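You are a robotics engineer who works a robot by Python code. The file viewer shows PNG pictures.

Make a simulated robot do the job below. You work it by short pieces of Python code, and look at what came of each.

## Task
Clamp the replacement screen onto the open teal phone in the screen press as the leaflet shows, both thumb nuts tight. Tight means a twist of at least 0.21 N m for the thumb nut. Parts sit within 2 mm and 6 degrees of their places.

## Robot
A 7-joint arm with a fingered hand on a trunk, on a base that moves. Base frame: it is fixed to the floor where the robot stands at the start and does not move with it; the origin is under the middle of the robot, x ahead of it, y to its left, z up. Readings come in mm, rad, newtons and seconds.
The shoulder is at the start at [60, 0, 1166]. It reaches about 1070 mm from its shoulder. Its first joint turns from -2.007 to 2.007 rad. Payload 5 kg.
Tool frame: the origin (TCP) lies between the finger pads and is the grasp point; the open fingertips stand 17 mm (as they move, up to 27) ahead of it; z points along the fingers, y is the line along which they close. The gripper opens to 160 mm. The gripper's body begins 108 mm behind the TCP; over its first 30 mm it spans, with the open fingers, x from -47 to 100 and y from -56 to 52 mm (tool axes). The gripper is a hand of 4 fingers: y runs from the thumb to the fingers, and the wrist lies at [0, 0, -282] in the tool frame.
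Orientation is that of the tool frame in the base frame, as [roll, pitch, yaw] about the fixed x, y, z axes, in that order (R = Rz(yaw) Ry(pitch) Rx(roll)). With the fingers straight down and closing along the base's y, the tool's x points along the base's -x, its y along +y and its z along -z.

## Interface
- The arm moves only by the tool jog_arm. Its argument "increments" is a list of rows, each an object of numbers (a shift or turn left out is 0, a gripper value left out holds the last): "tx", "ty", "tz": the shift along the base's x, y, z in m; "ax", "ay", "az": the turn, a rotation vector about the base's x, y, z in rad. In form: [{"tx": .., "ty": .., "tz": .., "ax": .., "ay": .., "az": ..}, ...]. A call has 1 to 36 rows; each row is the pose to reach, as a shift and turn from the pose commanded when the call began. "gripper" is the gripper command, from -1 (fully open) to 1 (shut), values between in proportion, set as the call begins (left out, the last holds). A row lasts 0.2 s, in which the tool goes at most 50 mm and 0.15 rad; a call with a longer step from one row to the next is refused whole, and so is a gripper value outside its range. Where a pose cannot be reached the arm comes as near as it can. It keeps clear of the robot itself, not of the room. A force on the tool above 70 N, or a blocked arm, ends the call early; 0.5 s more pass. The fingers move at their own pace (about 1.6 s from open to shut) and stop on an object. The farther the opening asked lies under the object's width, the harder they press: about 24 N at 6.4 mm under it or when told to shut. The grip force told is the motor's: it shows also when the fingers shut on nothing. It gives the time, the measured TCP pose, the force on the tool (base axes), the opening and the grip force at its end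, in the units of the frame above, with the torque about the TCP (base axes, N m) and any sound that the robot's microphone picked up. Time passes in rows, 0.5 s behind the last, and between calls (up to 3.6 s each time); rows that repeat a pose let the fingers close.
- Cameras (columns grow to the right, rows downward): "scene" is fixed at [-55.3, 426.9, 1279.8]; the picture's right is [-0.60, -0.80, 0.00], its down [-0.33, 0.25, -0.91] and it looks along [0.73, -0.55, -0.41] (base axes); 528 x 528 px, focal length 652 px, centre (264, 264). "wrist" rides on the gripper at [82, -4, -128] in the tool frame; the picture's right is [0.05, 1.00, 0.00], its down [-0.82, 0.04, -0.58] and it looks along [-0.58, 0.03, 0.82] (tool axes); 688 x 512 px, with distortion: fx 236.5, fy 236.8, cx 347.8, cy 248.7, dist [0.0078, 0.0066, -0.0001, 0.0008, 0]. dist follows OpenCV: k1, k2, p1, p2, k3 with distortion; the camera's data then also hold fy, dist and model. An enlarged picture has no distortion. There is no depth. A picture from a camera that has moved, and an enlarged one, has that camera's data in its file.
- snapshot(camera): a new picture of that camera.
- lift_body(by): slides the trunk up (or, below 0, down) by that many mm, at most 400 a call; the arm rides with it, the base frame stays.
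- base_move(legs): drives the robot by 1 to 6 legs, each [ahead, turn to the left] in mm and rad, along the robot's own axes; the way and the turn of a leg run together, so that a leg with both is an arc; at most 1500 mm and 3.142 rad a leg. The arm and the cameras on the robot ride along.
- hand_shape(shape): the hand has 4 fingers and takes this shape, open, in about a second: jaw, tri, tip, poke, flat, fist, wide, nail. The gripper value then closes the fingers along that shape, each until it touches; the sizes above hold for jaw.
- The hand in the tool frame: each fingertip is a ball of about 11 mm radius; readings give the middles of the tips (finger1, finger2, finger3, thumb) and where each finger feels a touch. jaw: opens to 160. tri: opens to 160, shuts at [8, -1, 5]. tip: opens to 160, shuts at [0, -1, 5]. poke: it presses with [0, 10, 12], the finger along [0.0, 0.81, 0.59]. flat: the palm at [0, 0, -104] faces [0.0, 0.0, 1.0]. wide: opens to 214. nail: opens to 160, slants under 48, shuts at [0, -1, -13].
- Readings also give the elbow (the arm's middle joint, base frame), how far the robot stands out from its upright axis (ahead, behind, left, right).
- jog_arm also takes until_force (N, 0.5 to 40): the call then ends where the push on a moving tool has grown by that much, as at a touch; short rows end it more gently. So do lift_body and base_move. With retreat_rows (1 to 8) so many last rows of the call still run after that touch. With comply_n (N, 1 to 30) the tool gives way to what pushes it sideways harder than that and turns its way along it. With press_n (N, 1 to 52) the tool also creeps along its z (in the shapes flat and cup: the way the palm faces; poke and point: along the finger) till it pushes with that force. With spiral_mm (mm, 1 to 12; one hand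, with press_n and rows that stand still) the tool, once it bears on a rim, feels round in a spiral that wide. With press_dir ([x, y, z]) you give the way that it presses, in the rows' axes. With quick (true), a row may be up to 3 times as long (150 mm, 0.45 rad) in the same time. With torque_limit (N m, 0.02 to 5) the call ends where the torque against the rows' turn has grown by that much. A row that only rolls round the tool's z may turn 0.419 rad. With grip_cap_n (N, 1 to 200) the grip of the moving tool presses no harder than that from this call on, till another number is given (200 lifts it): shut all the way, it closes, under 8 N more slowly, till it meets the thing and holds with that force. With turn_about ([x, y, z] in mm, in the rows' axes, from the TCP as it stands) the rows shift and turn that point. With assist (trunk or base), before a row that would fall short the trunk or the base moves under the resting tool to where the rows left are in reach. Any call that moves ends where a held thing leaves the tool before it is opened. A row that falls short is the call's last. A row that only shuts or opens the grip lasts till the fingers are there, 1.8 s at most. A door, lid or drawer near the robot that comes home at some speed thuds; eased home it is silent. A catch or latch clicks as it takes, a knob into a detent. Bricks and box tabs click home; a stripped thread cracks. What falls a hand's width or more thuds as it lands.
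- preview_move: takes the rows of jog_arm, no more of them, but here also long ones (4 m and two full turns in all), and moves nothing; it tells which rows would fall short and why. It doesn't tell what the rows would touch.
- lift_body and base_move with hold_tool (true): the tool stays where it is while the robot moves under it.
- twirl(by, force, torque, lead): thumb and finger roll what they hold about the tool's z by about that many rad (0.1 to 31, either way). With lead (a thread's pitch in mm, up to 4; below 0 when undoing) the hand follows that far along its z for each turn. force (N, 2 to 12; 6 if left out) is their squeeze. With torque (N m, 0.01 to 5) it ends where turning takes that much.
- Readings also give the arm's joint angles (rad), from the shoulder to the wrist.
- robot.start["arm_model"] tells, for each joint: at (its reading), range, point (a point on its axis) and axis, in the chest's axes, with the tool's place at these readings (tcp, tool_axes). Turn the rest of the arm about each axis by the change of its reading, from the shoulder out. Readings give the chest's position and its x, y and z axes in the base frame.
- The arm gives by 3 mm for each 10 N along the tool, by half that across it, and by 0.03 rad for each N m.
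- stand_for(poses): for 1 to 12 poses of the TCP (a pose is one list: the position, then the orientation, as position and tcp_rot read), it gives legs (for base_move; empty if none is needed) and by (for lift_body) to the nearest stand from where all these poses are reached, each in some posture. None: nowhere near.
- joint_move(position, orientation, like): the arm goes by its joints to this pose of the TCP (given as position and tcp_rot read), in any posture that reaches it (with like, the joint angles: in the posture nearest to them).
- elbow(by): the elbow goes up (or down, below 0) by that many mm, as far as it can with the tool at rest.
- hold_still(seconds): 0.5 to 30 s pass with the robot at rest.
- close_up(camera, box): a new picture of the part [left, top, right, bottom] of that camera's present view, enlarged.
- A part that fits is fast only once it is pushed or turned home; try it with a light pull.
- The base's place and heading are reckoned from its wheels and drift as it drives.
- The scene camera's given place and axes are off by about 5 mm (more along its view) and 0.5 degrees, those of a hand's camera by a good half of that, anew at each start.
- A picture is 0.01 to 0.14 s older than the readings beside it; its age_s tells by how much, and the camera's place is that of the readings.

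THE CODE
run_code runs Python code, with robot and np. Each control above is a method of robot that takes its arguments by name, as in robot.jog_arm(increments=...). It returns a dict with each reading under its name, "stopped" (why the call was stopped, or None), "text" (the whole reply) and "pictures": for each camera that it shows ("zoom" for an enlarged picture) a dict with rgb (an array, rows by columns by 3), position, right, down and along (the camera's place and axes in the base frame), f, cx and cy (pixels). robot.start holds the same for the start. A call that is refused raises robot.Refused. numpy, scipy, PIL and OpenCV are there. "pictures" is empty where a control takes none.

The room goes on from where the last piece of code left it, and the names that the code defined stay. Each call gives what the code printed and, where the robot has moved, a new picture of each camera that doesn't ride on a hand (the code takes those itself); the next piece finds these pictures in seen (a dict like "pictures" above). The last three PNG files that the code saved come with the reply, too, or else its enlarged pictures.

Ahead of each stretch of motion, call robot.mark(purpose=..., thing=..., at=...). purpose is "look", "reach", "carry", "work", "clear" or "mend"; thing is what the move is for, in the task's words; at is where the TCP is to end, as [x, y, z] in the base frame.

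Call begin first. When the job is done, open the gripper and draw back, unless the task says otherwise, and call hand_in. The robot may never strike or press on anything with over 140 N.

Request:
begin()

```text
The code runs in /workdir/runs/start0.
time_s: 0.0
position: [490.1, -237.5, 1136.9]
tcp_rot: [3.139, 0.0, 3.14]
force: [-0.1, 0.2, -0.4]
moment: [-0.02, 0.01, -0.03]
gripper_width: 159.9
finger_force: 0.2
shape: jaw
fingertips: [[30.0, 90.1, 7.6], [-0.1, 90.4, 7.1], [-30.1, 90.3, 6.5], [0.2, -92.3, 3.6]]
joint angles: [0.552, 0.197, 0.054, 1.778, -0.401, 1.377, -2.454]
elbow: [162.8, -58.4, 1539.1]
trunk travel left (down, up): [-775.0, 215.0]
robot x, y, heading: [4.4, 6.1, 0.001]
stands out: [558.0, 302.0, 345.0, 345.0]
chest position: [-0.1, 0.5, 1165.9]
chest axes: [[1.0, 0.0, 0.0], [0.0, 1.0, 0.0], [0.0, 0.0, 1.0]]
at 0 s; pictures: scene
```

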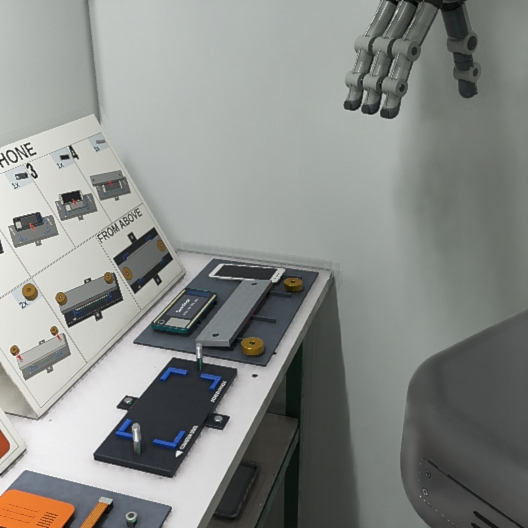

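```python
from PIL import Image
print({k:v for k,v in robot.start.items() if k not in ('pictures',)})
def save(p,name): Image.fromarray(p['rgb']).save(name)
r=robot.snapshot(camera='wrist'); print(r['text']); w=r['pictures']['wrist']; save(w,'w0.png')
print({k:v for k,v in w.items() if k!='rgb'})
r=robot.close_up(camera='scene',box=[0,110,200,310]); save(r['pictures']['zoom'],'z1.png'); print(r['pictures']['zoom']['rgb'].shape)
r=robot.close_up(camera='scene',box=[0,230,200,430]); save(r['pictures']['zoom'],'z2.png')
```

```text
{'stopped': None, 'text': 'time_s: 0.0\nposition: [490.1, -237.5, 1136.9]\ntcp_rot: [3.139, 0.0, 3.14]\nforce: [-0.1, 0.2, -0.4]\nmoment: [-0.02, 0.01, -0.03]\ngripper_width: 159.9\nfinger_force: 0.2\nshape: jaw\nfingertips: [[30.0, 90.1, 7.6], [-0.1, 90.4, 7.1], [-30.1, 90.3, 6.5], [0.2, -92.3, 3.6]]\njoint angles: [0.552, 0.197, 0.054, 1.778, -0.401, 1.377, -2.454]\nelbow: [162.8, -58.4, 1539.1]\ntrunk travel left (down, up): [-775.0, 215.0]\nrobot x, y, heading: [4.4, 6.1, 0.001]\nstands out: [558.0, 302.0, 345.0, 345.0]\nchest position: [-0.1, 0.5, 1165.9]\nchest axes: [[1.0, 0.0, 0.0], [0.0, 1.0, 0.0], [0.0, 0.0, 1.0]]', 'time_s': 0.0, 'position': [490.1, -237.5, 1136.9], 'tcp_rot': [3.139, 0.0, 3.14], 'force': [-0.1, 0.2, -0.4], 'moment': [-0.02, 0.01, -0.03], 'gripper_width': 159.9, 'finger_force': 0.2, 'shape': 'jaw', 'fingertips': [[30.0, 90.1, 7.6], [-0.1, 90.4, 7.1], [-30.1, 90.3, 6.5], [0.2, -92.3, 3.6]], 'joint angles': [0.552, 0.197, 0.054, 1.778, -0.401, 1.377, -2.454], 'elbow': [162.8, -58.4, 1539.1], 'trunk travel left (down, up)': [-775.0, 215.0], 'robot x, y, heading': [4.4, 6.1, 0.001], 'stands out': [558.0, 302.0, 345.0, 345.0], 'chest position': [-0.1, 0.5, 1165.9], 'chest axes': [[1.0, 0.0, 0.0], [0.0, 1.0, 0.0], [0.0, 0.0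, 1.0]], 'arm_model': {'at': [0.55187, 0.19792, 0.05498, 1.77849, -0.4023, 1.37724, -2.45481], 'range': [[-1.95477, 1.95477], [-0.31416, 2.70526], [-2.56563, 2.56563], [0.03491, 2.56563], [-2.86234, 2.86234], [-2.86234, 2.86234], [-3.00197, 3.00197]], 'point': [[60.0, 0.0, -99.9], [60.0, 0.0, 0.1], [79.4, -11.9, 113.9], [158.8, -58.3, 371.6], [274.2, -120.9, 358.4], [490.5, -237.2, 253.0], [490.5, -237.2, 183.0]], 'axis': [[0.0, 0.0, -1.0], [0.5242, 0.8516, 0.0], [0.1674, -0.1031, 0.9805], [0.4776, 0.8785, 0.0108], [0.8094, -0.4352, -0.3943], [0.6696, 0.5491, -0.5001], [0.0001, 0.0, -1.0]], 'slides': [False, False, False, False, False, False, False], 'tcp': [490.6, -237.2, -28.8], 'tool_axes': [[-1.0, -0.0001, -0.0001], [-0.0001, 1.0, 0.0], [0.0001, 0.0, -1.0]]}}
taken
{'position': array([ 410. , -240.9, 1263.5]), 'right': array([-0.0514,  0.9987, -0.0014]), 'down': array([0.8158, 0.0427, 0.5768]), 'along': array([ 0.5761,  0.0285, -0.8169]), 'f': 236.5, 'cx': 347.8, 'cy': 248.7, 'fy': 236.8, 'dist': array([ 0.0078,  0.0066, -0.0001,  0.0008,  0.    ]), 'model': 'radial', 'age_s': 0.053}
(528, 528, 3)
at 0 s; pictures: w0.png, z1.png, z2.png
```

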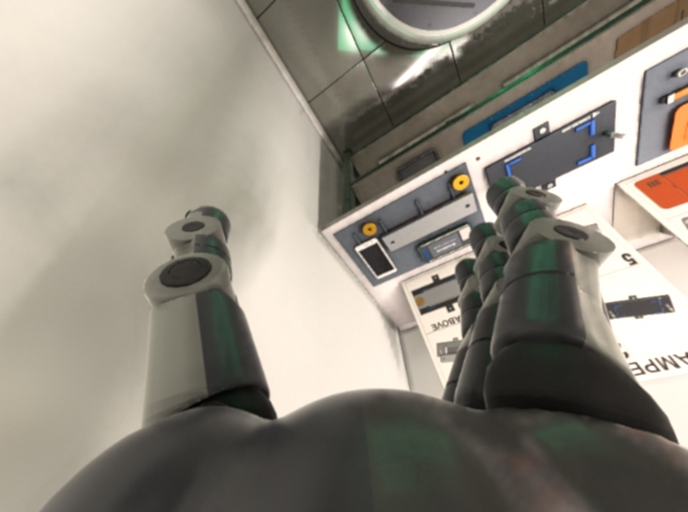

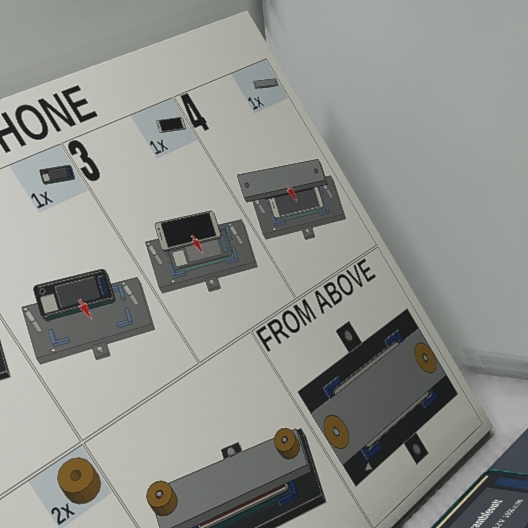

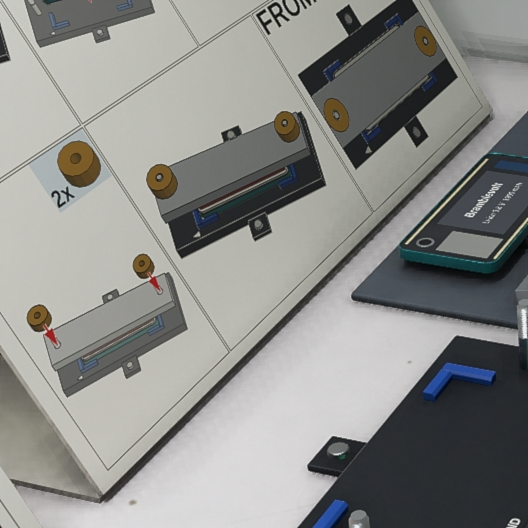

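```python
def zoom(cam,box,name):
    r=robot.close_up(camera=cam,box=box); p=r['pictures']['zoom']; save(p,name); return p
z1=zoom('scene',[0,190,90,280],'z1.png')
z2=zoom('scene',[45,145,135,235],'z2.png')
z3=zoom('scene',[130,240,330,390],'z3.png')
```

```text
at 0 s; pictures: z1.png, z2.png, z3.png
```

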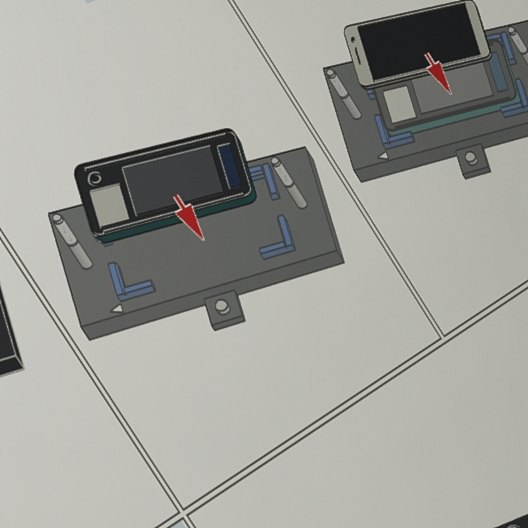

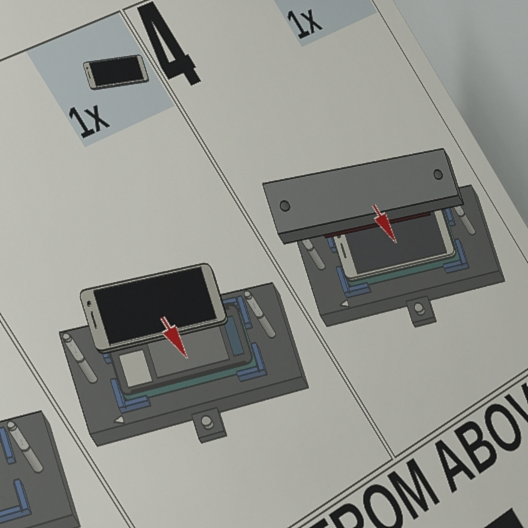

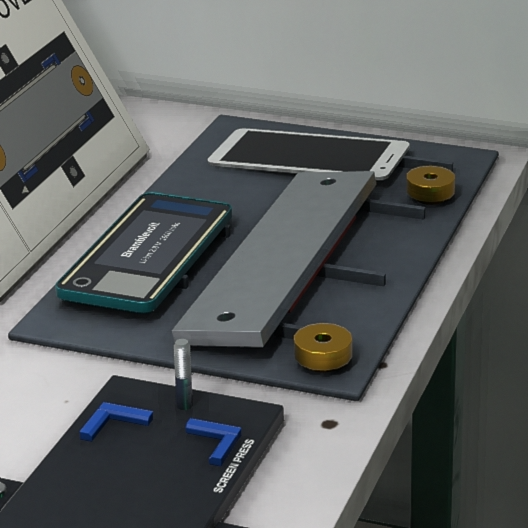

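```python
z4=zoom('scene',[80,330,250,500],'z4.png')
z5=zoom('wrist',[330,160,500,300],'z5.png')
z6=zoom('wrist',[470,70,650,220],'z6.png')
print({k:v for k,v in z5.items() if k!='rgb'}, z5['rgb'].shape)
```

```text
{'position': array([ 410. , -240.9, 1263.5]), 'right': array([-0.0514,  0.9987, -0.0014]), 'down': array([0.8158, 0.0427, 0.5768]), 'along': array([ 0.5761,  0.0285, -0.8169]), 'f': 862.3, 'cx': 100.5, 'cy': 322.6, 'age_s': 0.053} (510, 688, 3)
at 0 s; pictures: z4.png, z5.png, z6.png
```

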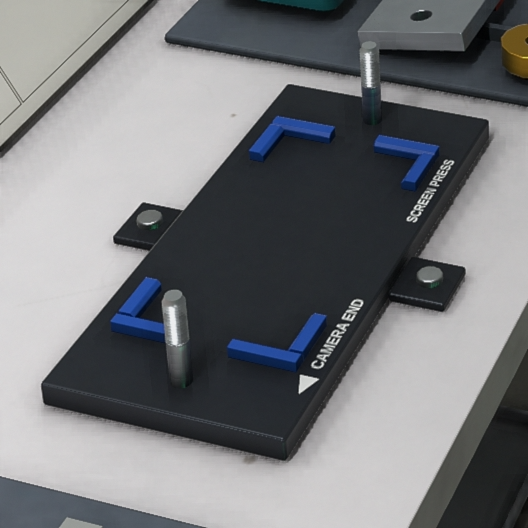

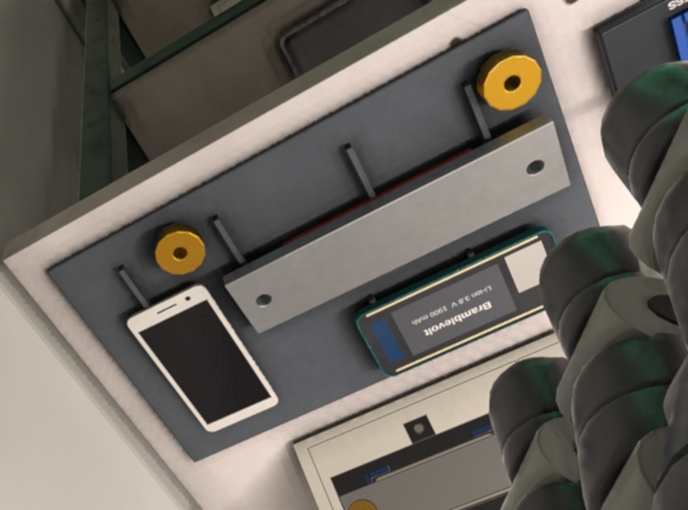

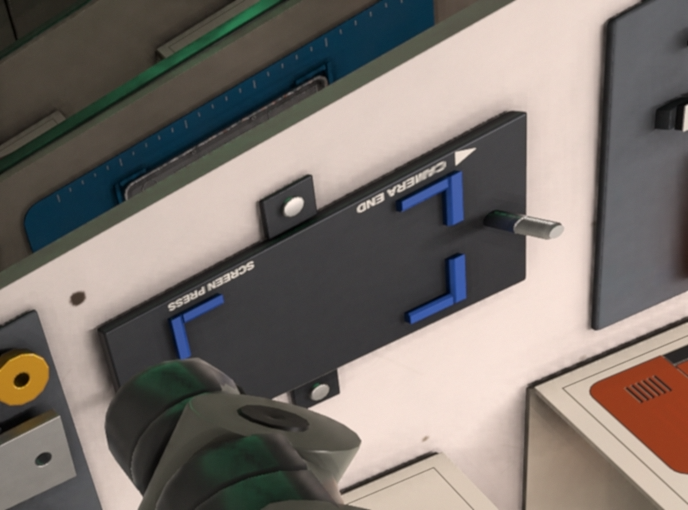

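```python
z7=zoom('wrist',[540,190,688,400],'z7.png')
z8=zoom('scene',[145,275,233,363],'z8.png')
z9=zoom('scene',[205,245,310,350],'z9.png')
print({k:v for k,v in z8.items() if k!='rgb'})
```

```text
{'position': array([ -55.3,  426.9, 1279.8]), 'right': array([-0.6016, -0.7988,  0.    ]), 'down': array([-0.3306,  0.249 , -0.9104]), 'along': array([ 0.7272, -0.5477, -0.4138]), 'f': 3910.6, 'cx': 714.0, 'cy': -66.0, 'age_s': 0.048}
at 0 s; pictures: z7.png, z8.png, z9.png
```

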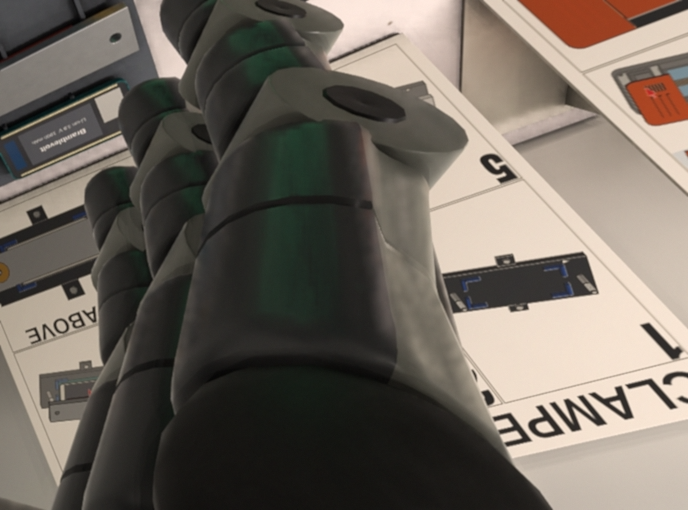

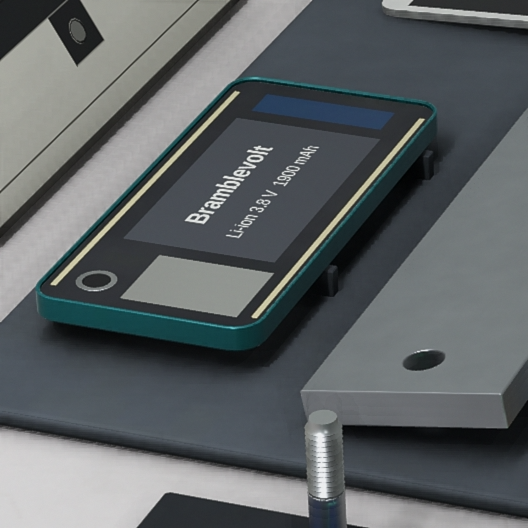

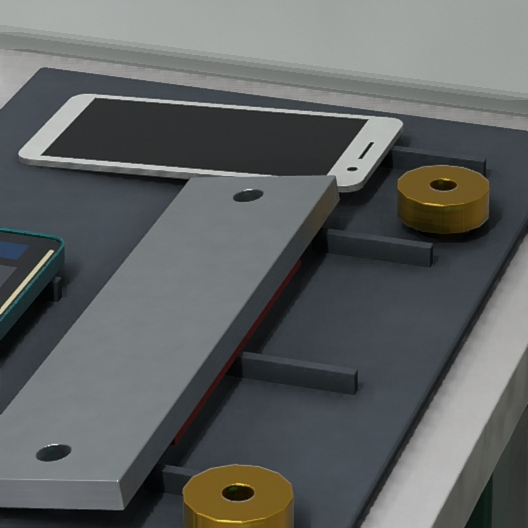

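```python
import cv2
from scipy.spatial.transform import Rotation as Rot
from scipy.optimize import least_squares
np.set_printoptions(precision=2,suppress=True,linewidth=160)
def ray(p,uv):
    if 'dist' in p and p.get('dist') is not None and np.any(p['dist']):
        K=np.array([[p['f'],0,p['cx']],[0,p.get('fy',p['f']),p['cy']],[0,0,1]])
        x,y=cv2.undistortPoints(np.array([[uv]],float),K,np.array(p['dist']))[0,0]
    else:
        x=(uv[0]-p['cx'])/p['f']; y=(uv[1]-p['cy'])/p.get('fy',p['f'])
    d=np.array(p['right'])*x+np.array(p['down'])*y+np.array(p['along'])
    return np.array(p['position'],float), d/np.linalg.norm(d)
def tri(*obs):
    A=np.zeros((3,3));b=np.zeros(3);rs=[]
    for p,uv in obs:
        o,d=ray(p,uv);M=np.eye(3)-np.outer(d,d);A+=M;b+=M@o;rs.append((o,M))
    X=np.linalg.solve(A,b)
    return X,[round(float(np.linalg.norm(M@(X-o))),2) for o,M in rs]
def onz(p,uv,z):
    o,d=ray(p,uv);return o+d*(z-o[2])/d[2]
def proj(p,X):
    v=np.array(X,float)-p['position'];x=v@p['right']/(v@p['along']);y=v@p['down']/(v@p['along'])
    if 'dist' in p and p.get('dist') is not None:
        k1,k2,p1,p2,k3=p['dist'];r2=x*x+y*y;s=1+k1*r2+k2*r2*r2
        x,y=x*s+2*p1*x*y+p2*(r2+2*x*x),y*s+p1*(r2+2*y*y)+2*p2*x*y
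    return np.array([p['cx']+p['f']*x,p['cy']+p.get('fy',p['f'])*y])
F={'barhole_near':((z9,(53,452.5)),(z5,(535,167))),
'barhole_far':((z9,(248,195.5)),(z5,(264,300))),
'nut_near':((z9,(238,492)),(z5,(512,83))),
'nut_far':((z9,(443.5,184.5)),(z5,(180,253))),
'studA_top':((z4,(173,297)),(z6,(556,231))),
'screw1':((z4,(430,273)),(z6,(293,207))),
'screw2':((z4,(149,217)),(z6,(319.5,392))),
'spot':((z3,(329,424)),(z6,(78,298))),
'press_c1':((z4,(287,438)),(z6,(526,113))),
'press_c2':((z4,(42,385)),(z6,(526,279))),
'press_c3':((z4,(489,121)),(z6,(102,333))),
'arrowtip':((z4,(300,394)),(z6,(476,151))),
'screen_cam':((z9,(352,169)),(z5,(188,297.5))),
'bar_c1':((z9,(122,482)),(z5,(553,122))),
'bar_c2':((z8,(301,391)),(z5,(570,184))),
'bar_c3':((z9,(336,176)),(z5,(224,285))),
'bar_c4':((z9,(188,179)),(z5,(259,334))),
'tray_c':((z9,(42,68)),(z5,(194,461))),
'tray_c2':((z3,(362,397)),(z5,(527,10))),
'tray_c3':((z3,(498,151)),(z5,(48,270))),
'blue1':((z8,(252,110)),(z5,(395,364))),
}
for k,v in F.items(): print(k,*tri(*v))
```

```text
barhole_near [605.07  12.47 818.8 ] [0.68, 0.68]
barhole_far [ 701.98 -124.66  818.61] [0.63, 0.63]
nut_near [558.3  -16.09 818.63] [0.56, 0.56]
nut_far [ 671.38 -180.11  818.16] [0.69, 0.69]
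studA_top [465.18 202.55 843.41] [0.42, 0.42]
screw1 [466.04 100.   805.24] [0.26, 0.26]
screw2 [561.42 167.54 804.21] [0.62, 0.62]
spot [517.73  10.07 798.75] [0.45, 0.45]
press_c1 [419.44 187.83 808.  ] [0.35, 0.35]
press_c2 [493.48 241.5  806.83] [0.1, 0.1]
press_c3 [533.65  25.93 806.82] [0.42, 0.42]
arrowtip [435.87 173.77 808.11] [0.76, 0.76]
screen_cam [ 706.91 -170.82  812.51] [0.94, 0.94]
bar_c1 [576.09  10.02 823.14] [0.18, 0.18]
bar_c2 [616.32  38.53 814.52] [0.71, 0.71]
bar_c3 [ 690.44 -151.42  822.  ] [0.92, 0.92]
bar_c4 [ 731.73 -122.28  813.53] [0.71, 0.71]
tray_c [ 859.79 -148.5   800.28] [1.01, 1.01]
tray_c2 [523.9  -13.74 802.48] [0.68, 0.68]
tray_c3 [ 697.69 -259.16  802.63] [1.26, 1.26]
blue1 [751.79 -28.4  811.54] [0.26, 0.26]
at 0 s; pictures: none, as the robot has not moved
```

```python
wa=zoom('wrist',[335,205,450,290],'z1.png')
wb=zoom('wrist',[385,165,500,250],'z2.png')
wc=zoom('wrist',[385,205,500,290],'z3.png')
```

```text
at 0 s; pictures: z1.png, z2.png, z3.png
```

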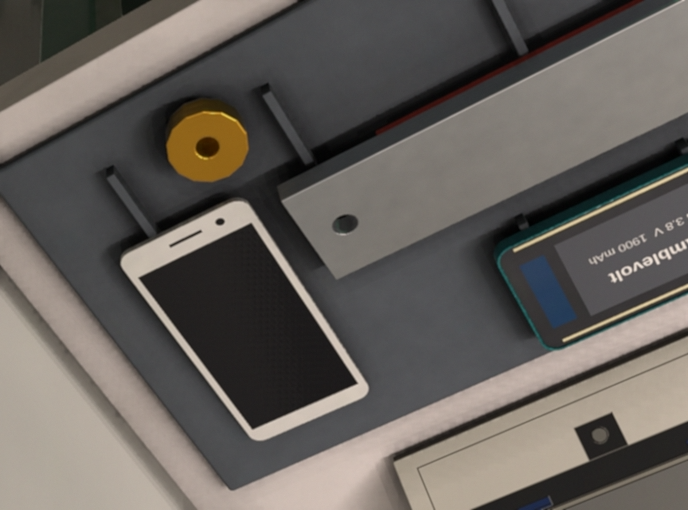

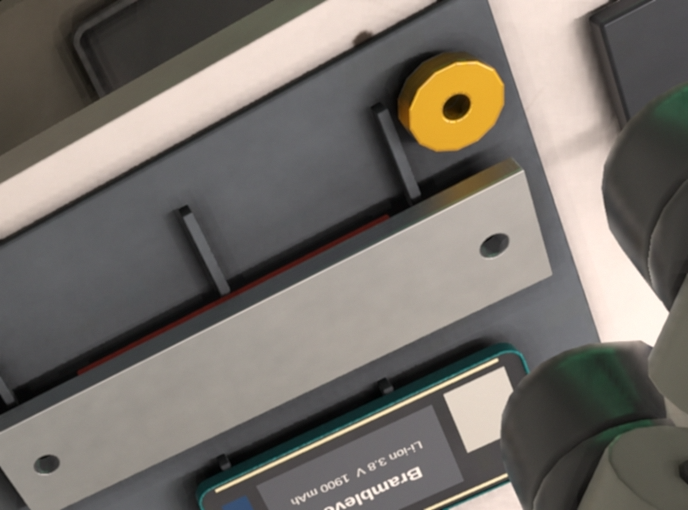

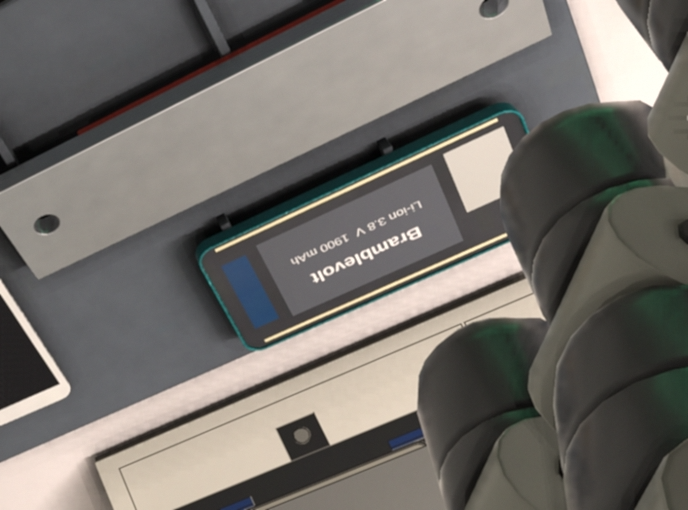

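```python
sa=zoom('scene',[185,295,273,383],'z1.png')
sb=zoom('scene',[225,245,313,333],'z2.png')
sc=zoom('scene',[195,235,283,323],'z3.png')
```

```text
at 0 s; pictures: z1.png, z2.png, z3.png
```

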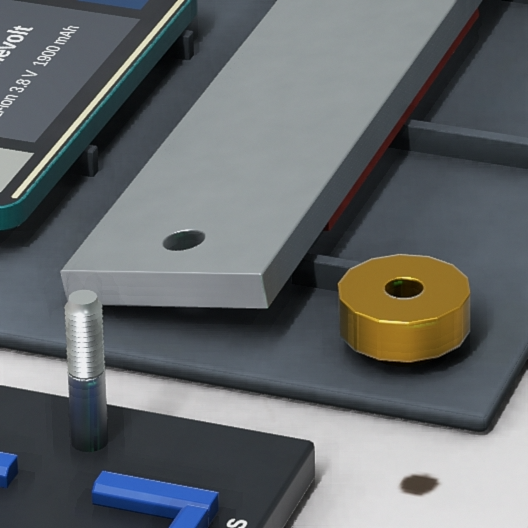

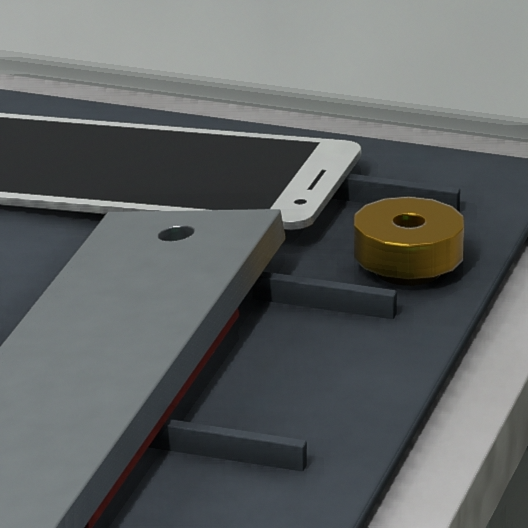

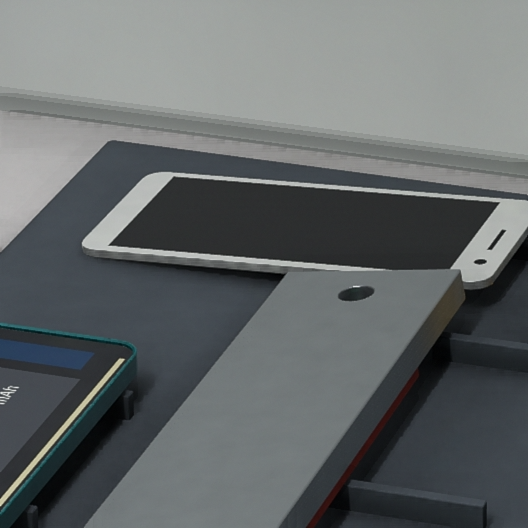

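```python
F2={
'scr_blk_camL':((sb,(270,209.5)),(wa,(251,223.5))),
'scr_blk_camR':((sb,(319,142)),(wa,(138,277))),
'scr_blk_botR':((sc,(174,177)),(wa,(252,430))),
'scr_blk_botL':((sc,(108,245)),(wa,(357,382.5))),
'scr_cam':((sb,(300.5,201.5)),(wa,(220,221.5))),
'bar_holeN':((sa,(183.5,239.5)),(wb,(494.5,244.5))),
'bar_holeF':((sb,(175.5,233)),(wa,(344.5,224))),
'bar_c1':((sa,(262,274)),(wb,(523,170))),
'bar_c2':((sa,(61,270)),(wb,(552,274))),
'bar_c3':((sb,(279,210)),(wa,(281,200))),
'bar_c4':((sb,(107,212)),(wa,(337,279))),
'bar_c1b':((sa,(267,307)),(wb,(513,158))),
'bar_c3b':((sb,(285,234)),(wa,(279,186))),
'nutN':((sa,(404,287.5)),(wb,(456,106.5))),
'nutF':((sb,(408.5,219.5)),(wa,(207,147))),
'rail_mid':((sb,(305,444)),(wb,(185,211))),
'rail_far':((sb,(396,292)),(wa,(266,91))),
'rail_scr':((sb,(459,190)),(wa,(111,174))),
'ph_batt_a':((z8,(239,118)),(wc,(291,316))),
'ph_batt_b':((z8,(381,137)),(wc,(257,244))),
'ph_batt_c':((z8,(279,263)),(wc,(432,165))),
'ph_batt_d':((z8,(123,239)),(wc,(463,240))),
'ph_plate_a':((z8,(274,274)),(wc,(443,155))),
'ph_plate_b':((z8,(242,316)),(wc,(503,126))),
'ph_plate_c':((z8,(159,255)),(wc,(467,212))),
'ph_strip1':((z8,(421,121)),(wc,(216,250))),
'ph_strip2':((z8,(255,318)),(wc,(497,121))),
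'ph_strip3':((z8,(237,92)),(wc,(265,340))),
}
P={}
for k,v in F2.items(): P[k],e=tri(*v);print(k,P[k],e)
a=P['barhole'] if 0 else None
u=P['bar_holeN']-P['bar_holeF'];print(np.linalg.norm(u),np.degrees(np.arctan2(u[1],u[0])))
```

```text
scr_blk_camL [ 706.27 -159.51  813.95] [0.51, 0.51]
scr_blk_camR [ 735.71 -200.12  811.73] [0.99, 0.99]
scr_blk_botR [ 819.17 -144.27  804.69] [0.6, 0.6]
scr_blk_botL [ 790.52 -103.16  804.98] [1.06, 1.06]
scr_cam [ 707.18 -171.03  812.52] [0.77, 0.77]
bar_holeN [604.79  12.49 819.01] [0.75, 0.75]
bar_holeF [ 702.1  -124.85  818.43] [0.88, 0.88]
bar_c1 [576.37  10.24 822.98] [0.41, 0.41]
bar_c2 [616.42  38.52 814.8 ] [0.64, 0.64]
bar_c3 [ 690.46 -150.89  822.1 ] [1.01, 1.01]
bar_c4 [ 730.65 -122.57  814.25] [0.87, 0.87]
bar_c1b [575.35   9.95 814.88] [0.24, 0.24]
bar_c3b [ 688.28 -151.22  815.75] [0.94, 0.94]
nutN [558.28 -16.08 818.54] [0.55, 0.55]
nutF [ 671.42 -180.12  818.23] [0.89, 0.89]
rail_mid [602.59 -91.64 809.69] [1.23, 1.23]
rail_far [ 651.75 -160.15  810.41] [1.06, 1.06]
rail_scr [ 689.81 -213.69  810.25] [1.06, 1.06]
ph_batt_a [742.7  -19.93 814.84] [0.58, 0.58]
ph_batt_b [708.59 -42.27 816.17] [0.96, 0.96]
ph_batt_c [669.5   12.72 815.96] [0.01, 0.01]
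ph_batt_d [703.14  36.25 815.  ] [0.71, 0.71]
ph_plate_a [665.81  16.03 815.39] [0.41, 0.41]
ph_plate_b [652.1   33.17 816.17] [0.26, 0.26]
ph_plate_c [690.35  33.42 815.25] [0.74, 0.74]
ph_strip1 [712.79 -56.92 814.77] [0.66, 0.66]
ph_strip2 [650.49  30.66 815.53] [0.22, 0.22]
ph_strip3 [755.46 -27.09 814.91] [0.82, 0.82]
168.32599130123148 125.31586284702155
at 0 s; pictures: none, as the robot has not moved
```

```python
fa=zoom('scene',[335,0,485,150],'z1.png')
pa=zoom('scene',[105,395,193,483],'z2.png')
pb=zoom('scene',[152,335,240,423],'z3.png')
th=np.radians(125.3);U=np.array([np.cos(th),np.sin(th),0]);V=np.array([np.sin(th),-np.cos(th),0]);Z=np.array([0,0,1.])
M=np.array([U,V,Z])
def uv(X): return M@np.array(X)
def xyz(q): return M.T@np.array(q,float)
for k,v in P.items(): print(k,uv(v))
for k,v in F.items(): print(k,uv(tri(*v)[0]))
```

```text
scr_blk_camL [-538.3   484.24  813.95]
scr_blk_camR [-588.46  484.8   811.73]
scr_blk_botR [-591.1   585.19  804.69]
scr_blk_botL [-541.    585.56  804.98]
scr_cam [-548.24  478.33  812.52]
bar_holeN [-339.29  500.81  819.01]
bar_holeF [-507.61  500.86  818.43]
bar_c1 [-324.7   476.31  822.98]
bar_c2 [-324.76  525.34  814.8 ]
bar_c3 [-522.13  476.32  822.1 ]
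bar_c4 [-522.25  525.48  814.25]
bar_c1b [-324.34  475.31  814.88]
bar_c3b [-521.14  474.35  815.75]
nutN [-335.73  446.34  818.54]
nutF [-534.99  443.88  818.23]
rail_mid [-423.    438.84  809.69]
rail_far [-507.33  439.37  810.41]
rail_scr [-573.01  439.5   810.25]
ph_batt_a [-445.44  594.62  814.84]
ph_batt_b [-443.96  553.88  816.17]
ph_batt_c [-376.5   553.75  815.96]
ph_batt_d [-376.73  594.81  815.  ]
ph_plate_a [-371.66  552.66  815.39]
ph_plate_b [-349.75  551.37  816.17]
ph_plate_c [-371.65  582.73  815.25]
ph_strip1 [-458.34  548.85  814.77]
ph_strip2 [-350.87  548.6   815.53]
ph_strip3 [-458.65  600.9   814.91]
barhole_near [-339.47  501.02  818.8 ]
barhole_far [-507.38  500.88  818.61]
nut_near [-335.75  446.35  818.63]
nut_far [-534.96  443.86  818.16]
studA_top [-103.5   496.7   843.41]
screw1 [-187.69  438.14  805.24]
screw2 [-187.68  555.01  804.21]
spot [-290.96  428.36  798.75]
press_c1 [-89.08 450.86 808.  ]
press_c2 [-88.06 542.3  806.83]
press_c3 [-287.21  450.51  806.82]
arrowtip [-110.05  456.14  808.11]
screen_cam [-547.91  478.23  812.51]
bar_c1 [-324.72  475.96  823.14]
bar_c2 [-324.7   525.26  814.52]
bar_c3 [-522.55  475.99  822.  ]
bar_c4 [-522.63  526.54  813.53]
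tray_c [-618.04  615.9   800.28]
tray_c2 [-313.95  419.63  802.48]
tray_c3 [-614.68  419.65  802.63]
blue1 [-457.6   597.16  811.54]
at 0 s; pictures: z1.png, z2.png, z3.png
```

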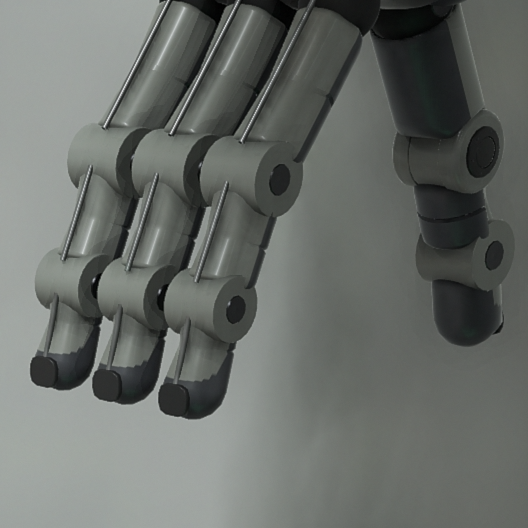

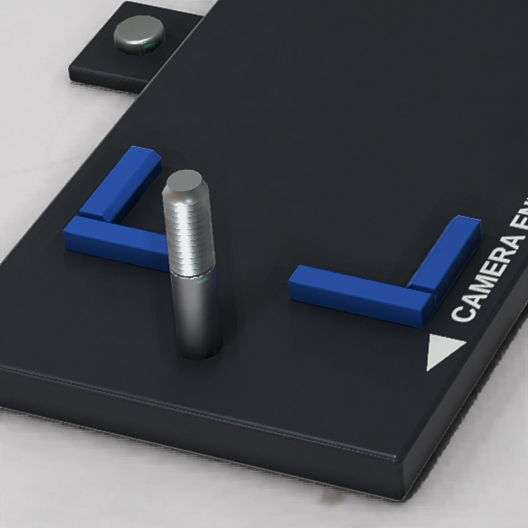

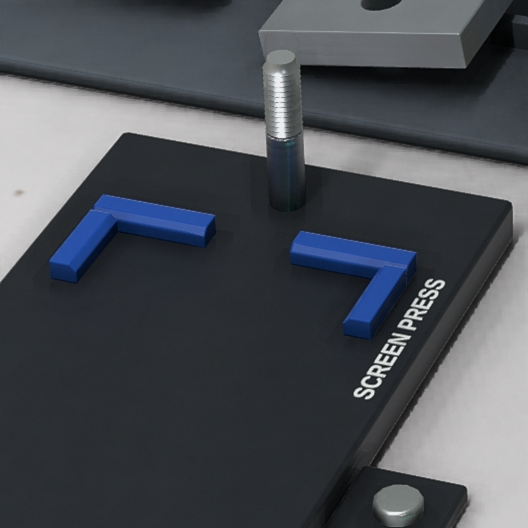

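```python
def projN(p,X):
    v=X-np.array(p['position']);d=v@np.array(p['along']);x=v@np.array(p['right'])/d;y=v@np.array(p['down'])/d
    if 'dist' in p and p.get('dist') is not None:
        k1,k2,p1,p2,k3=p['dist'];r2=x*x+y*y;s=1+k1*r2+k2*r2*r2
        x,y=x*s+2*p1*x*y+p2*(r2+2*x*x),y*s+p1*(r2+2*y*y)+2*p2*x*y
    return p['cx']+p['f']*x,p['cy']+p.get('fy',p['f'])*y
def ortho(p,z,ur,vr,s=5,grid=10,name=None,gain=1.0):
    # picture: right = -u, up = +v (as seen from the robot)
    us=np.arange(ur[1],ur[0],-1/s);vs=np.arange(vr[1],vr[0],-1/s)
    UU,VV=np.meshgrid(us,vs);ZZ=z(UU,VV) if callable(z) else np.full_like(UU,z)
    X=np.stack([UU,VV,ZZ],-1)@M
    mx,my=projN(p,X)
    im=cv2.remap(p['rgb'],mx.astype(np.float32),my.astype(np.float32),cv2.INTER_CUBIC)
    im=np.clip(255*(im/255.)**(1/gain),0,255).astype(np.uint8)
    if grid:
        ov=im.copy()
        for u in np.arange(np.ceil(ur[0]/grid)*grid,ur[1],grid):
            x=int(round((ur[1]-u)*s));cv2.line(ov,(x,0),(x,im.shape[0]),(255,255,0),1)
        for v in np.arange(np.ceil(vr[0]/grid)*grid,vr[1],grid):
            y=int(round((vr[1]-v)*s));cv2.line(ov,(0,y),(im.shape[1],y),(255,255,0),1)
        im=cv2.addWeighted(ov,0.3,im,0.7,0)
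        for u in np.arange(np.ceil(ur[0]/grid)*grid,ur[1],grid):
            x=int(round((ur[1]-u)*s));cv2.putText(im,str(int(u)),(x-14,10),0,0.35,(255,80,80),1)
        for v in np.arange(np.ceil(vr[0]/grid)*grid,vr[1],grid):
            y=int(round((vr[1]-v)*s));cv2.putText(im,str(int(v)),(0,y+4),0,0.35,(255,80,80),1)
    if name: Image.fromarray(im).save(name)
    return im
a=ortho(z8,816,(-485,-325),(510,650),6,name='o1.png',gain=1.3)
a=ortho(wc,816,(-485,-325),(510,650),6,name='o2.png',gain=1.3)
a=ortho(z4,811.5,(-290,-85),(445,550),5,name='o3.png',gain=1.3)
```

```text
at 0 s; pictures: o1.png, o2.png, o3.png
```

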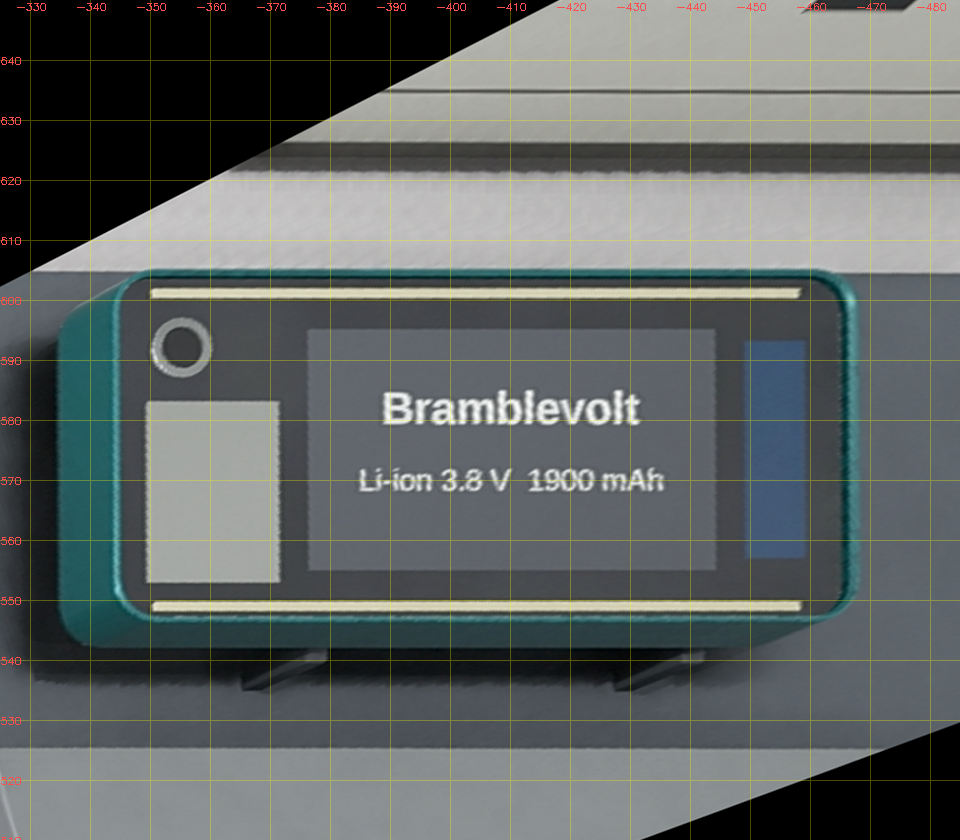

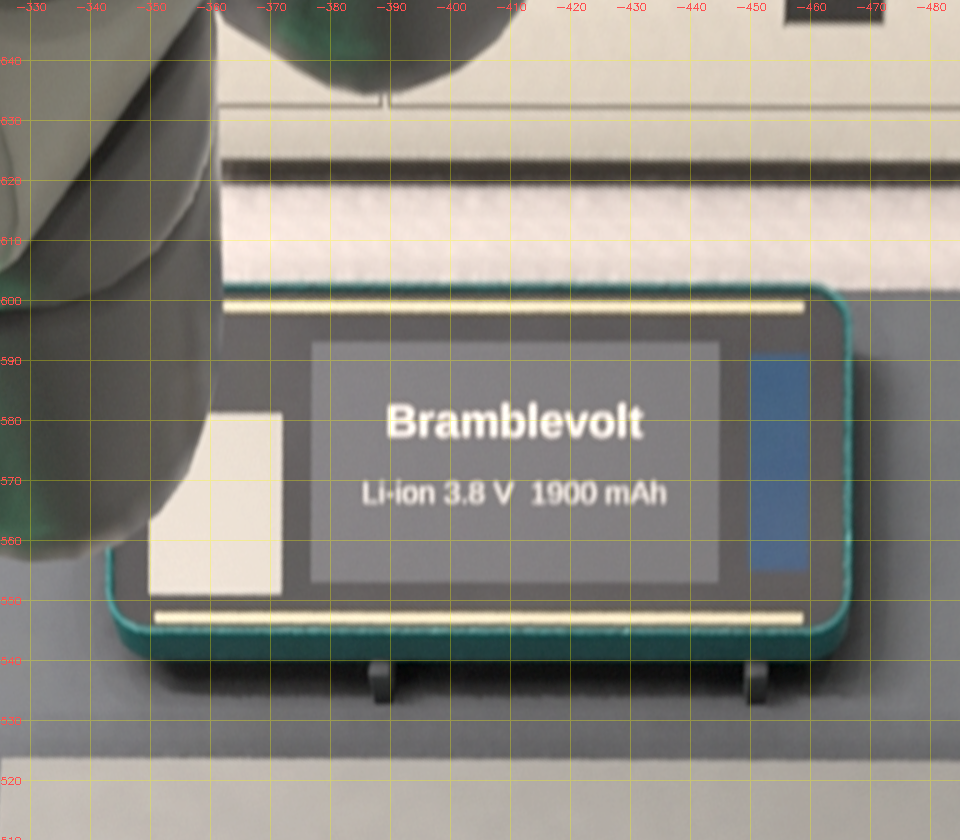

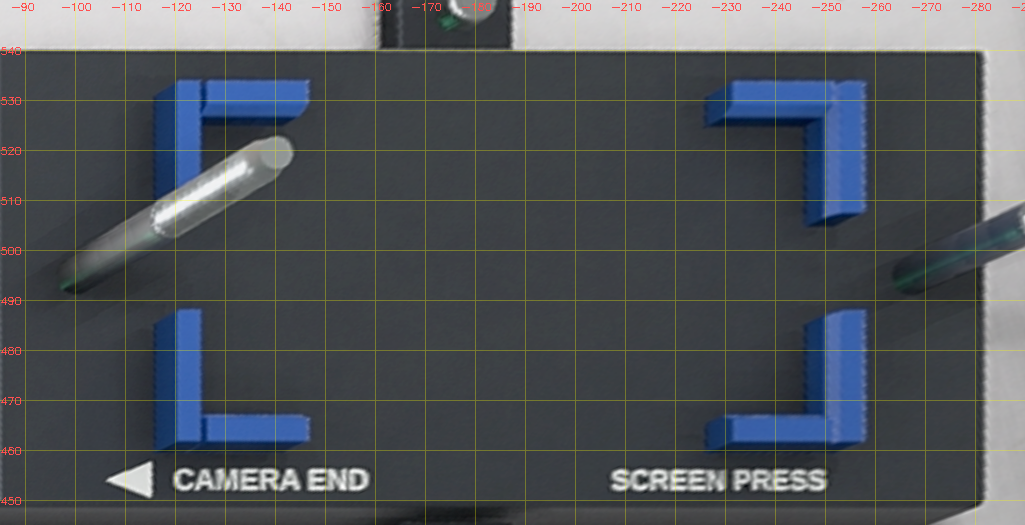

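```python
S0=robot.start['pictures']['scene']
la=zoom('scene',[110,215,198,303],'z1.png')
lb=zoom('wrist',[385,260,500,345],'z2.png')
lc=zoom('wrist',[120,170,320,420],'z3.png')
print(uv(tri((z8,(77,28)),(wc,(303,436)))[0]))
def onu(p,px,u0):
    o,d=ray(p,px);return uv(o+d*(u0-o@U)/(d@U))
X,e=tri((S0,(186,272)),(wa,(394,457)));print(uv(X),e)
print(onu(S0,(94,114),uv(X)[0]))
print('leaflet bl',uv(onz(S0,(40,419),800)))
print('table corner',uv(onz(S0,(333,270),799)),uv(onz(w,(322,232),799)),'wall', uv(onz(S0,(250,252),799)))
```

```text
[-463.48  649.07  824.28]
[-547.03  637.46  801.3 ] [1.91, 1.91]
[-547.03  786.79 1064.16]
leaflet bl [-128.81  638.82  800.  ]
table corner [-639.82  400.86  799.  ] [-634.53  401.03  799.  ] wall [-670.68  564.58  799.  ]
at 0 s; pictures: z1.png, z2.png, z3.png
```

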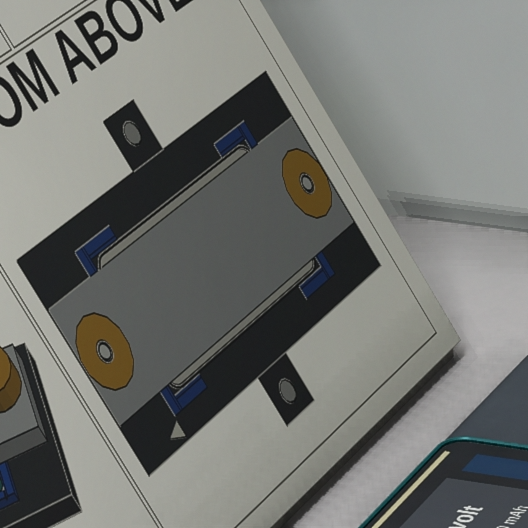

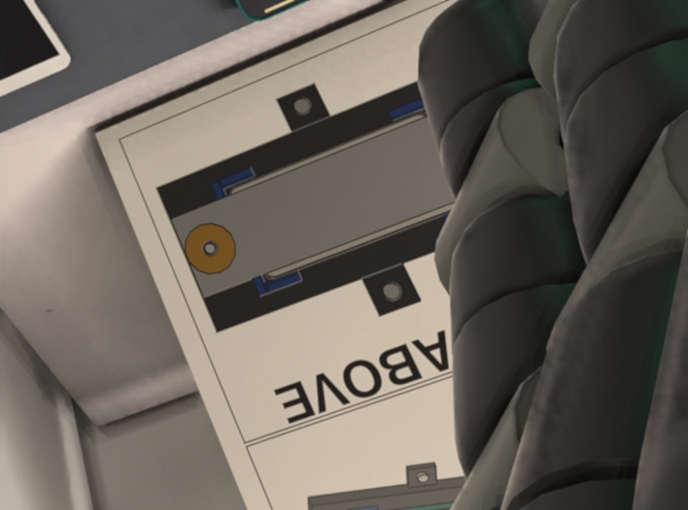

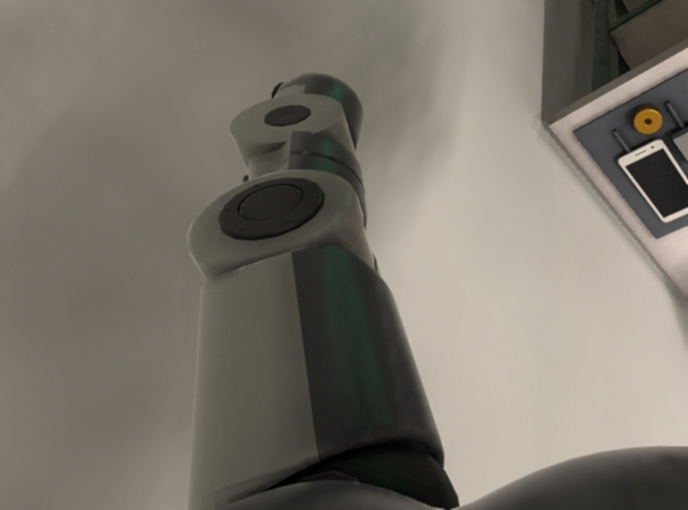

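```python
def Rof(r): return Rot.from_euler('xyz',r['tcp_rot']).as_matrix()
def tips(r): return np.array(r['position'])+np.array(r['fingertips'])@Rof(r).T
def drawball(im,p,C,rad,col=(255,0,0)):
    d=C-p['position'];L=np.linalg.norm(d);d=d/L
    a=np.cross(d,[0,0,1.]);a/=np.linalg.norm(a);b=np.cross(d,a)
    t=np.linspace(0,2*np.pi,40,endpoint=False);rr=rad*np.sqrt(1-(rad/L)**2)
    X=C-d*rad*rad/L+rr*(np.outer(np.cos(t),a)+np.outer(np.sin(t),b))
    x,y=projN(p,X)
    for i,j in zip(x,y): cv2.circle(im,(int(round(i)),int(round(j))),1,col,-1)
st=robot.start
f1=zoom('scene',[330,50,418,138],'z1.png');f2=zoom('scene',[420,30,508,118],'z2.png')
ims=[]
for p in (f1,f2):
    im=p['rgb'].copy()
    for C in tips(st): drawball(im,p,C,11)
    ims.append(im)
Image.fromarray(np.hstack(ims)).save('o1.png')
f3=zoom('wrist',[150,180,265,265],'z1.png');f4=zoom('wrist',[435,165,585,290],'z2.png')
for p,n in ((f3,'o2.png'),(f4,'o3.png')):
    im=p['rgb'].copy()
    for C in tips(st): drawball(im,p,C,11)
    Image.fromarray(im).save(n)
```

```text
at 0 s; pictures: z2.png, o2.png, o3.png
```

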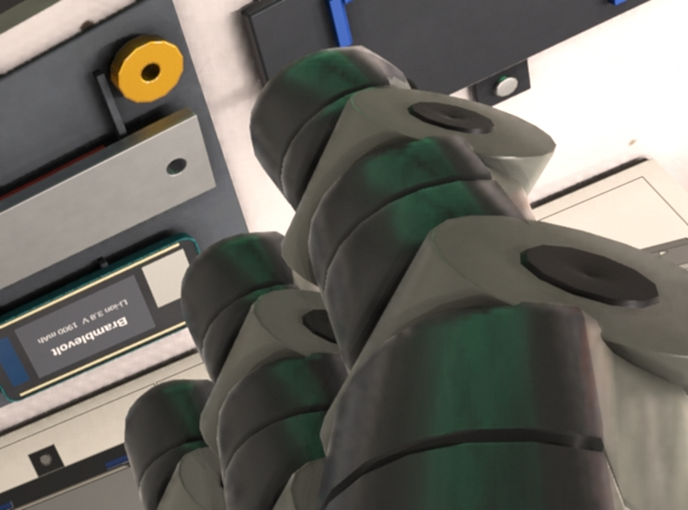

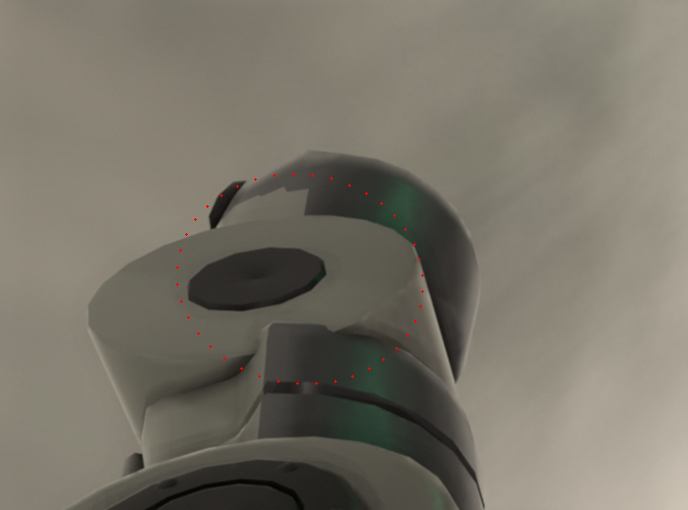

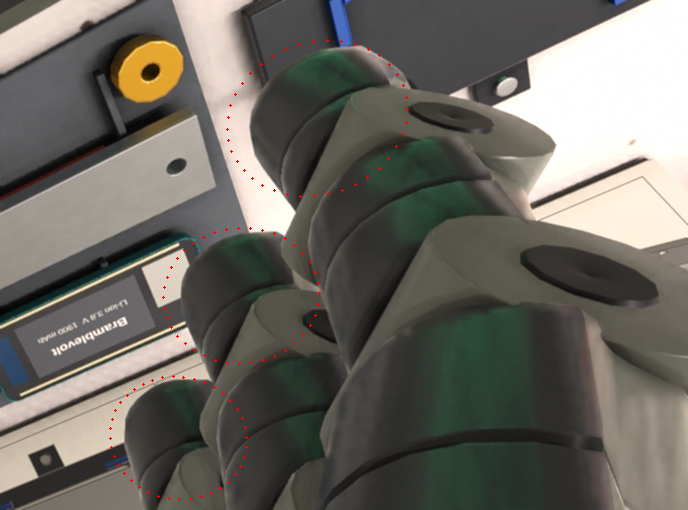

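View /workdir/runs/start0/o1.png

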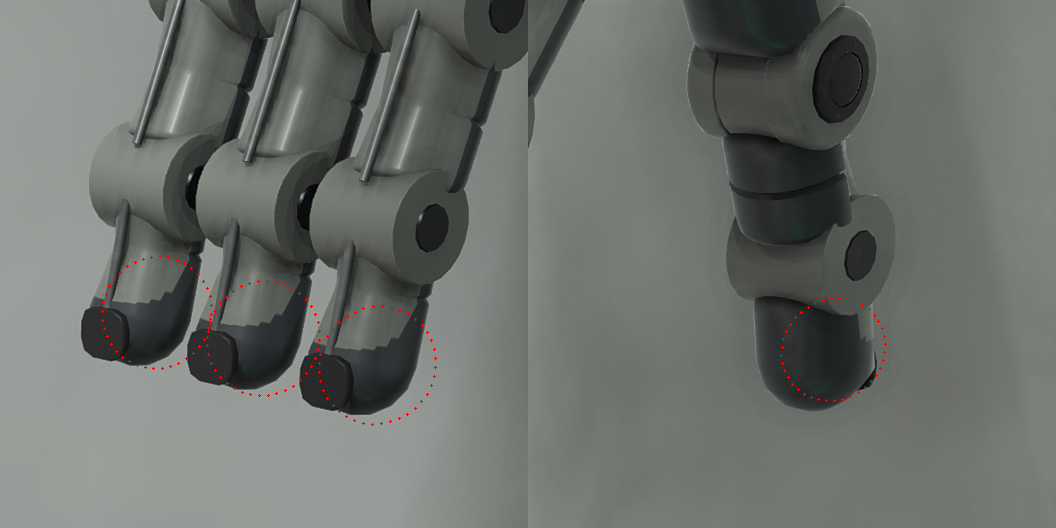

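```python
print('wall on floor',[uv(onz(w,q,0)) for q in [(248,5),(300,90),(343,155)]])
def Rt(yaw_deg,tilt=None):
    R=Rot.from_euler('xyz',[np.pi,0,np.radians(yaw_deg)]).as_matrix()
    return R if tilt is None else Rot.from_rotvec(tilt).as_matrix()@R
CMD={'p':np.array(st['position'],float),'R':Rt(180)}
LAST={'r':st}
def gw(wd): return float(np.clip(1-wd/80.,-1,1))
def mkrows(poses):
    rows=[]
    for p,R in poses:
        d=(np.array(p)-CMD['p'])/1000;a=Rot.from_matrix(R@CMD['R'].T).as_rotvec()
        rows.append(dict(tx=float(d[0]),ty=float(d[1]),tz=float(d[2]),ax=float(a[0]),ay=float(a[1]),az=float(a[2])))
    return rows
def path(pts,R1=None,vmax=35,wmax=0.12,n=None,rot_span=(0,1)):
    # smooth path through control points (Bezier), eased
    from math import comb
    C=np.array([CMD['p']]+[np.array(q,float) for q in pts]);k=len(C)-1
    t=np.linspace(0,1,400);B=sum(comb(k,i)*np.outer((1-t)**(k-i)*t**i,C[i]) for i in range(k+1))
    s=np.r_[0,np.cumsum(np.linalg.norm(np.diff(B,axis=0),axis=1))];L=s[-1]
    R1=CMD['R'] if R1 is None else R1
    a=Rot.from_matrix(R1@CMD['R'].T).as_rotvec();A=np.linalg.norm(a)
    if n is None: n=int(max(2,np.ceil(1.35*L/vmax),np.ceil(1.35*A/wmax/(rot_span[1]-rot_span[0]))))
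    n=min(n,36)
    def ease(x):
        x=np.clip(x,0,1);b=0.25;vm=1/(1-b)
        return np.where(x<b,vm*x*x/(2*b),np.where(x>1-b,1-vm*(1-x)**2/(2*b),vm*(x-b/2)))
    out=[]
    for i in range(1,n+1):
        e=float(ease(i/n));p=np.array([np.interp(e*L,s,B[:,j]) for j in range(3)]) if L>1e-6 else C[-1]
        er=float(ease((i/n-rot_span[0])/(rot_span[1]-rot_span[0])))
        out.append((p,Rot.from_rotvec(a*er).as_matrix()@CMD['R']))
    return out
def show(r):
    R=Rof(r)
    print('t',r['time_s'],'stopped',r['stopped'],'| uvz',uv(r['position']),'cmd',uv(CMD['p']),'rot',np.degrees(r['tcp_rot']),'| F(uvz)',uv(r['force']),'M',uv(r['moment']),'| w',r['gripper_width'],'ff',r['finger_force'])
    print('  tips',r['fingertips'],'j',r['joint angles'])
    known={'stopped','text','time_s','position','tcp_rot','force','moment','gripper_width','finger_force','shape','fingertips','joint angles','elbow','trunk travel left (down, up)','robot x, y, heading','stands out','chest position','chest axes','pictures'}
    ex={k:v for k,v in r.items() if k not in known}
    if ex: print('  ',ex)
def go(poses,width=None,quiet=False,**kw):
    rows=mkrows(poses)
    if width is not None: kw['gripper']=gw(width)
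    r=robot.jog_arm(increments=rows,**kw);LAST['r']=r
    if r['stopped'] or 'press_n' in kw or 'comply_n' in kw:
        CMD['p']=np.array(r['position'],float);CMD['R']=Rof(r)
    else:
        CMD['p']=np.array(poses[-1][0],float);CMD['R']=poses[-1][1]
    if not quiet: show(r)
    return r
YAW=125.3
pp=path([xyz([-404.6,560,1050]),xyz([-404.6,568,950])],Rt(YAW))
print(len(pp));print(robot.preview_move(increments=mkrows(pp+[(xyz([-404.6,575,824]),Rt(YAW)),(xyz([-187.7,496.6,822]),Rt(YAW)),(xyz([-564,540,900]),Rt(35.3)),(xyz([-564,540,818]),Rt(35.3)),(xyz([-187.7,496.6,900]),Rt(-54.0))]))['text'])
```

```text
wall on floor [array([-631.6 , -195.97,    0.  ]), array([-632.1 ,  109.66,    0.  ]), array([-620.23,  440.81,    0.  ])]
15
every row is in reach
fingertips at the last pose, as now bent (base frame): [[459.0, 57.0, 893.0], [442.0, 81.0, 893.0], [424.0, 105.0, 893.0], [589.0, 188.0, 896.0]]
at 0 s; pictures: scene
```

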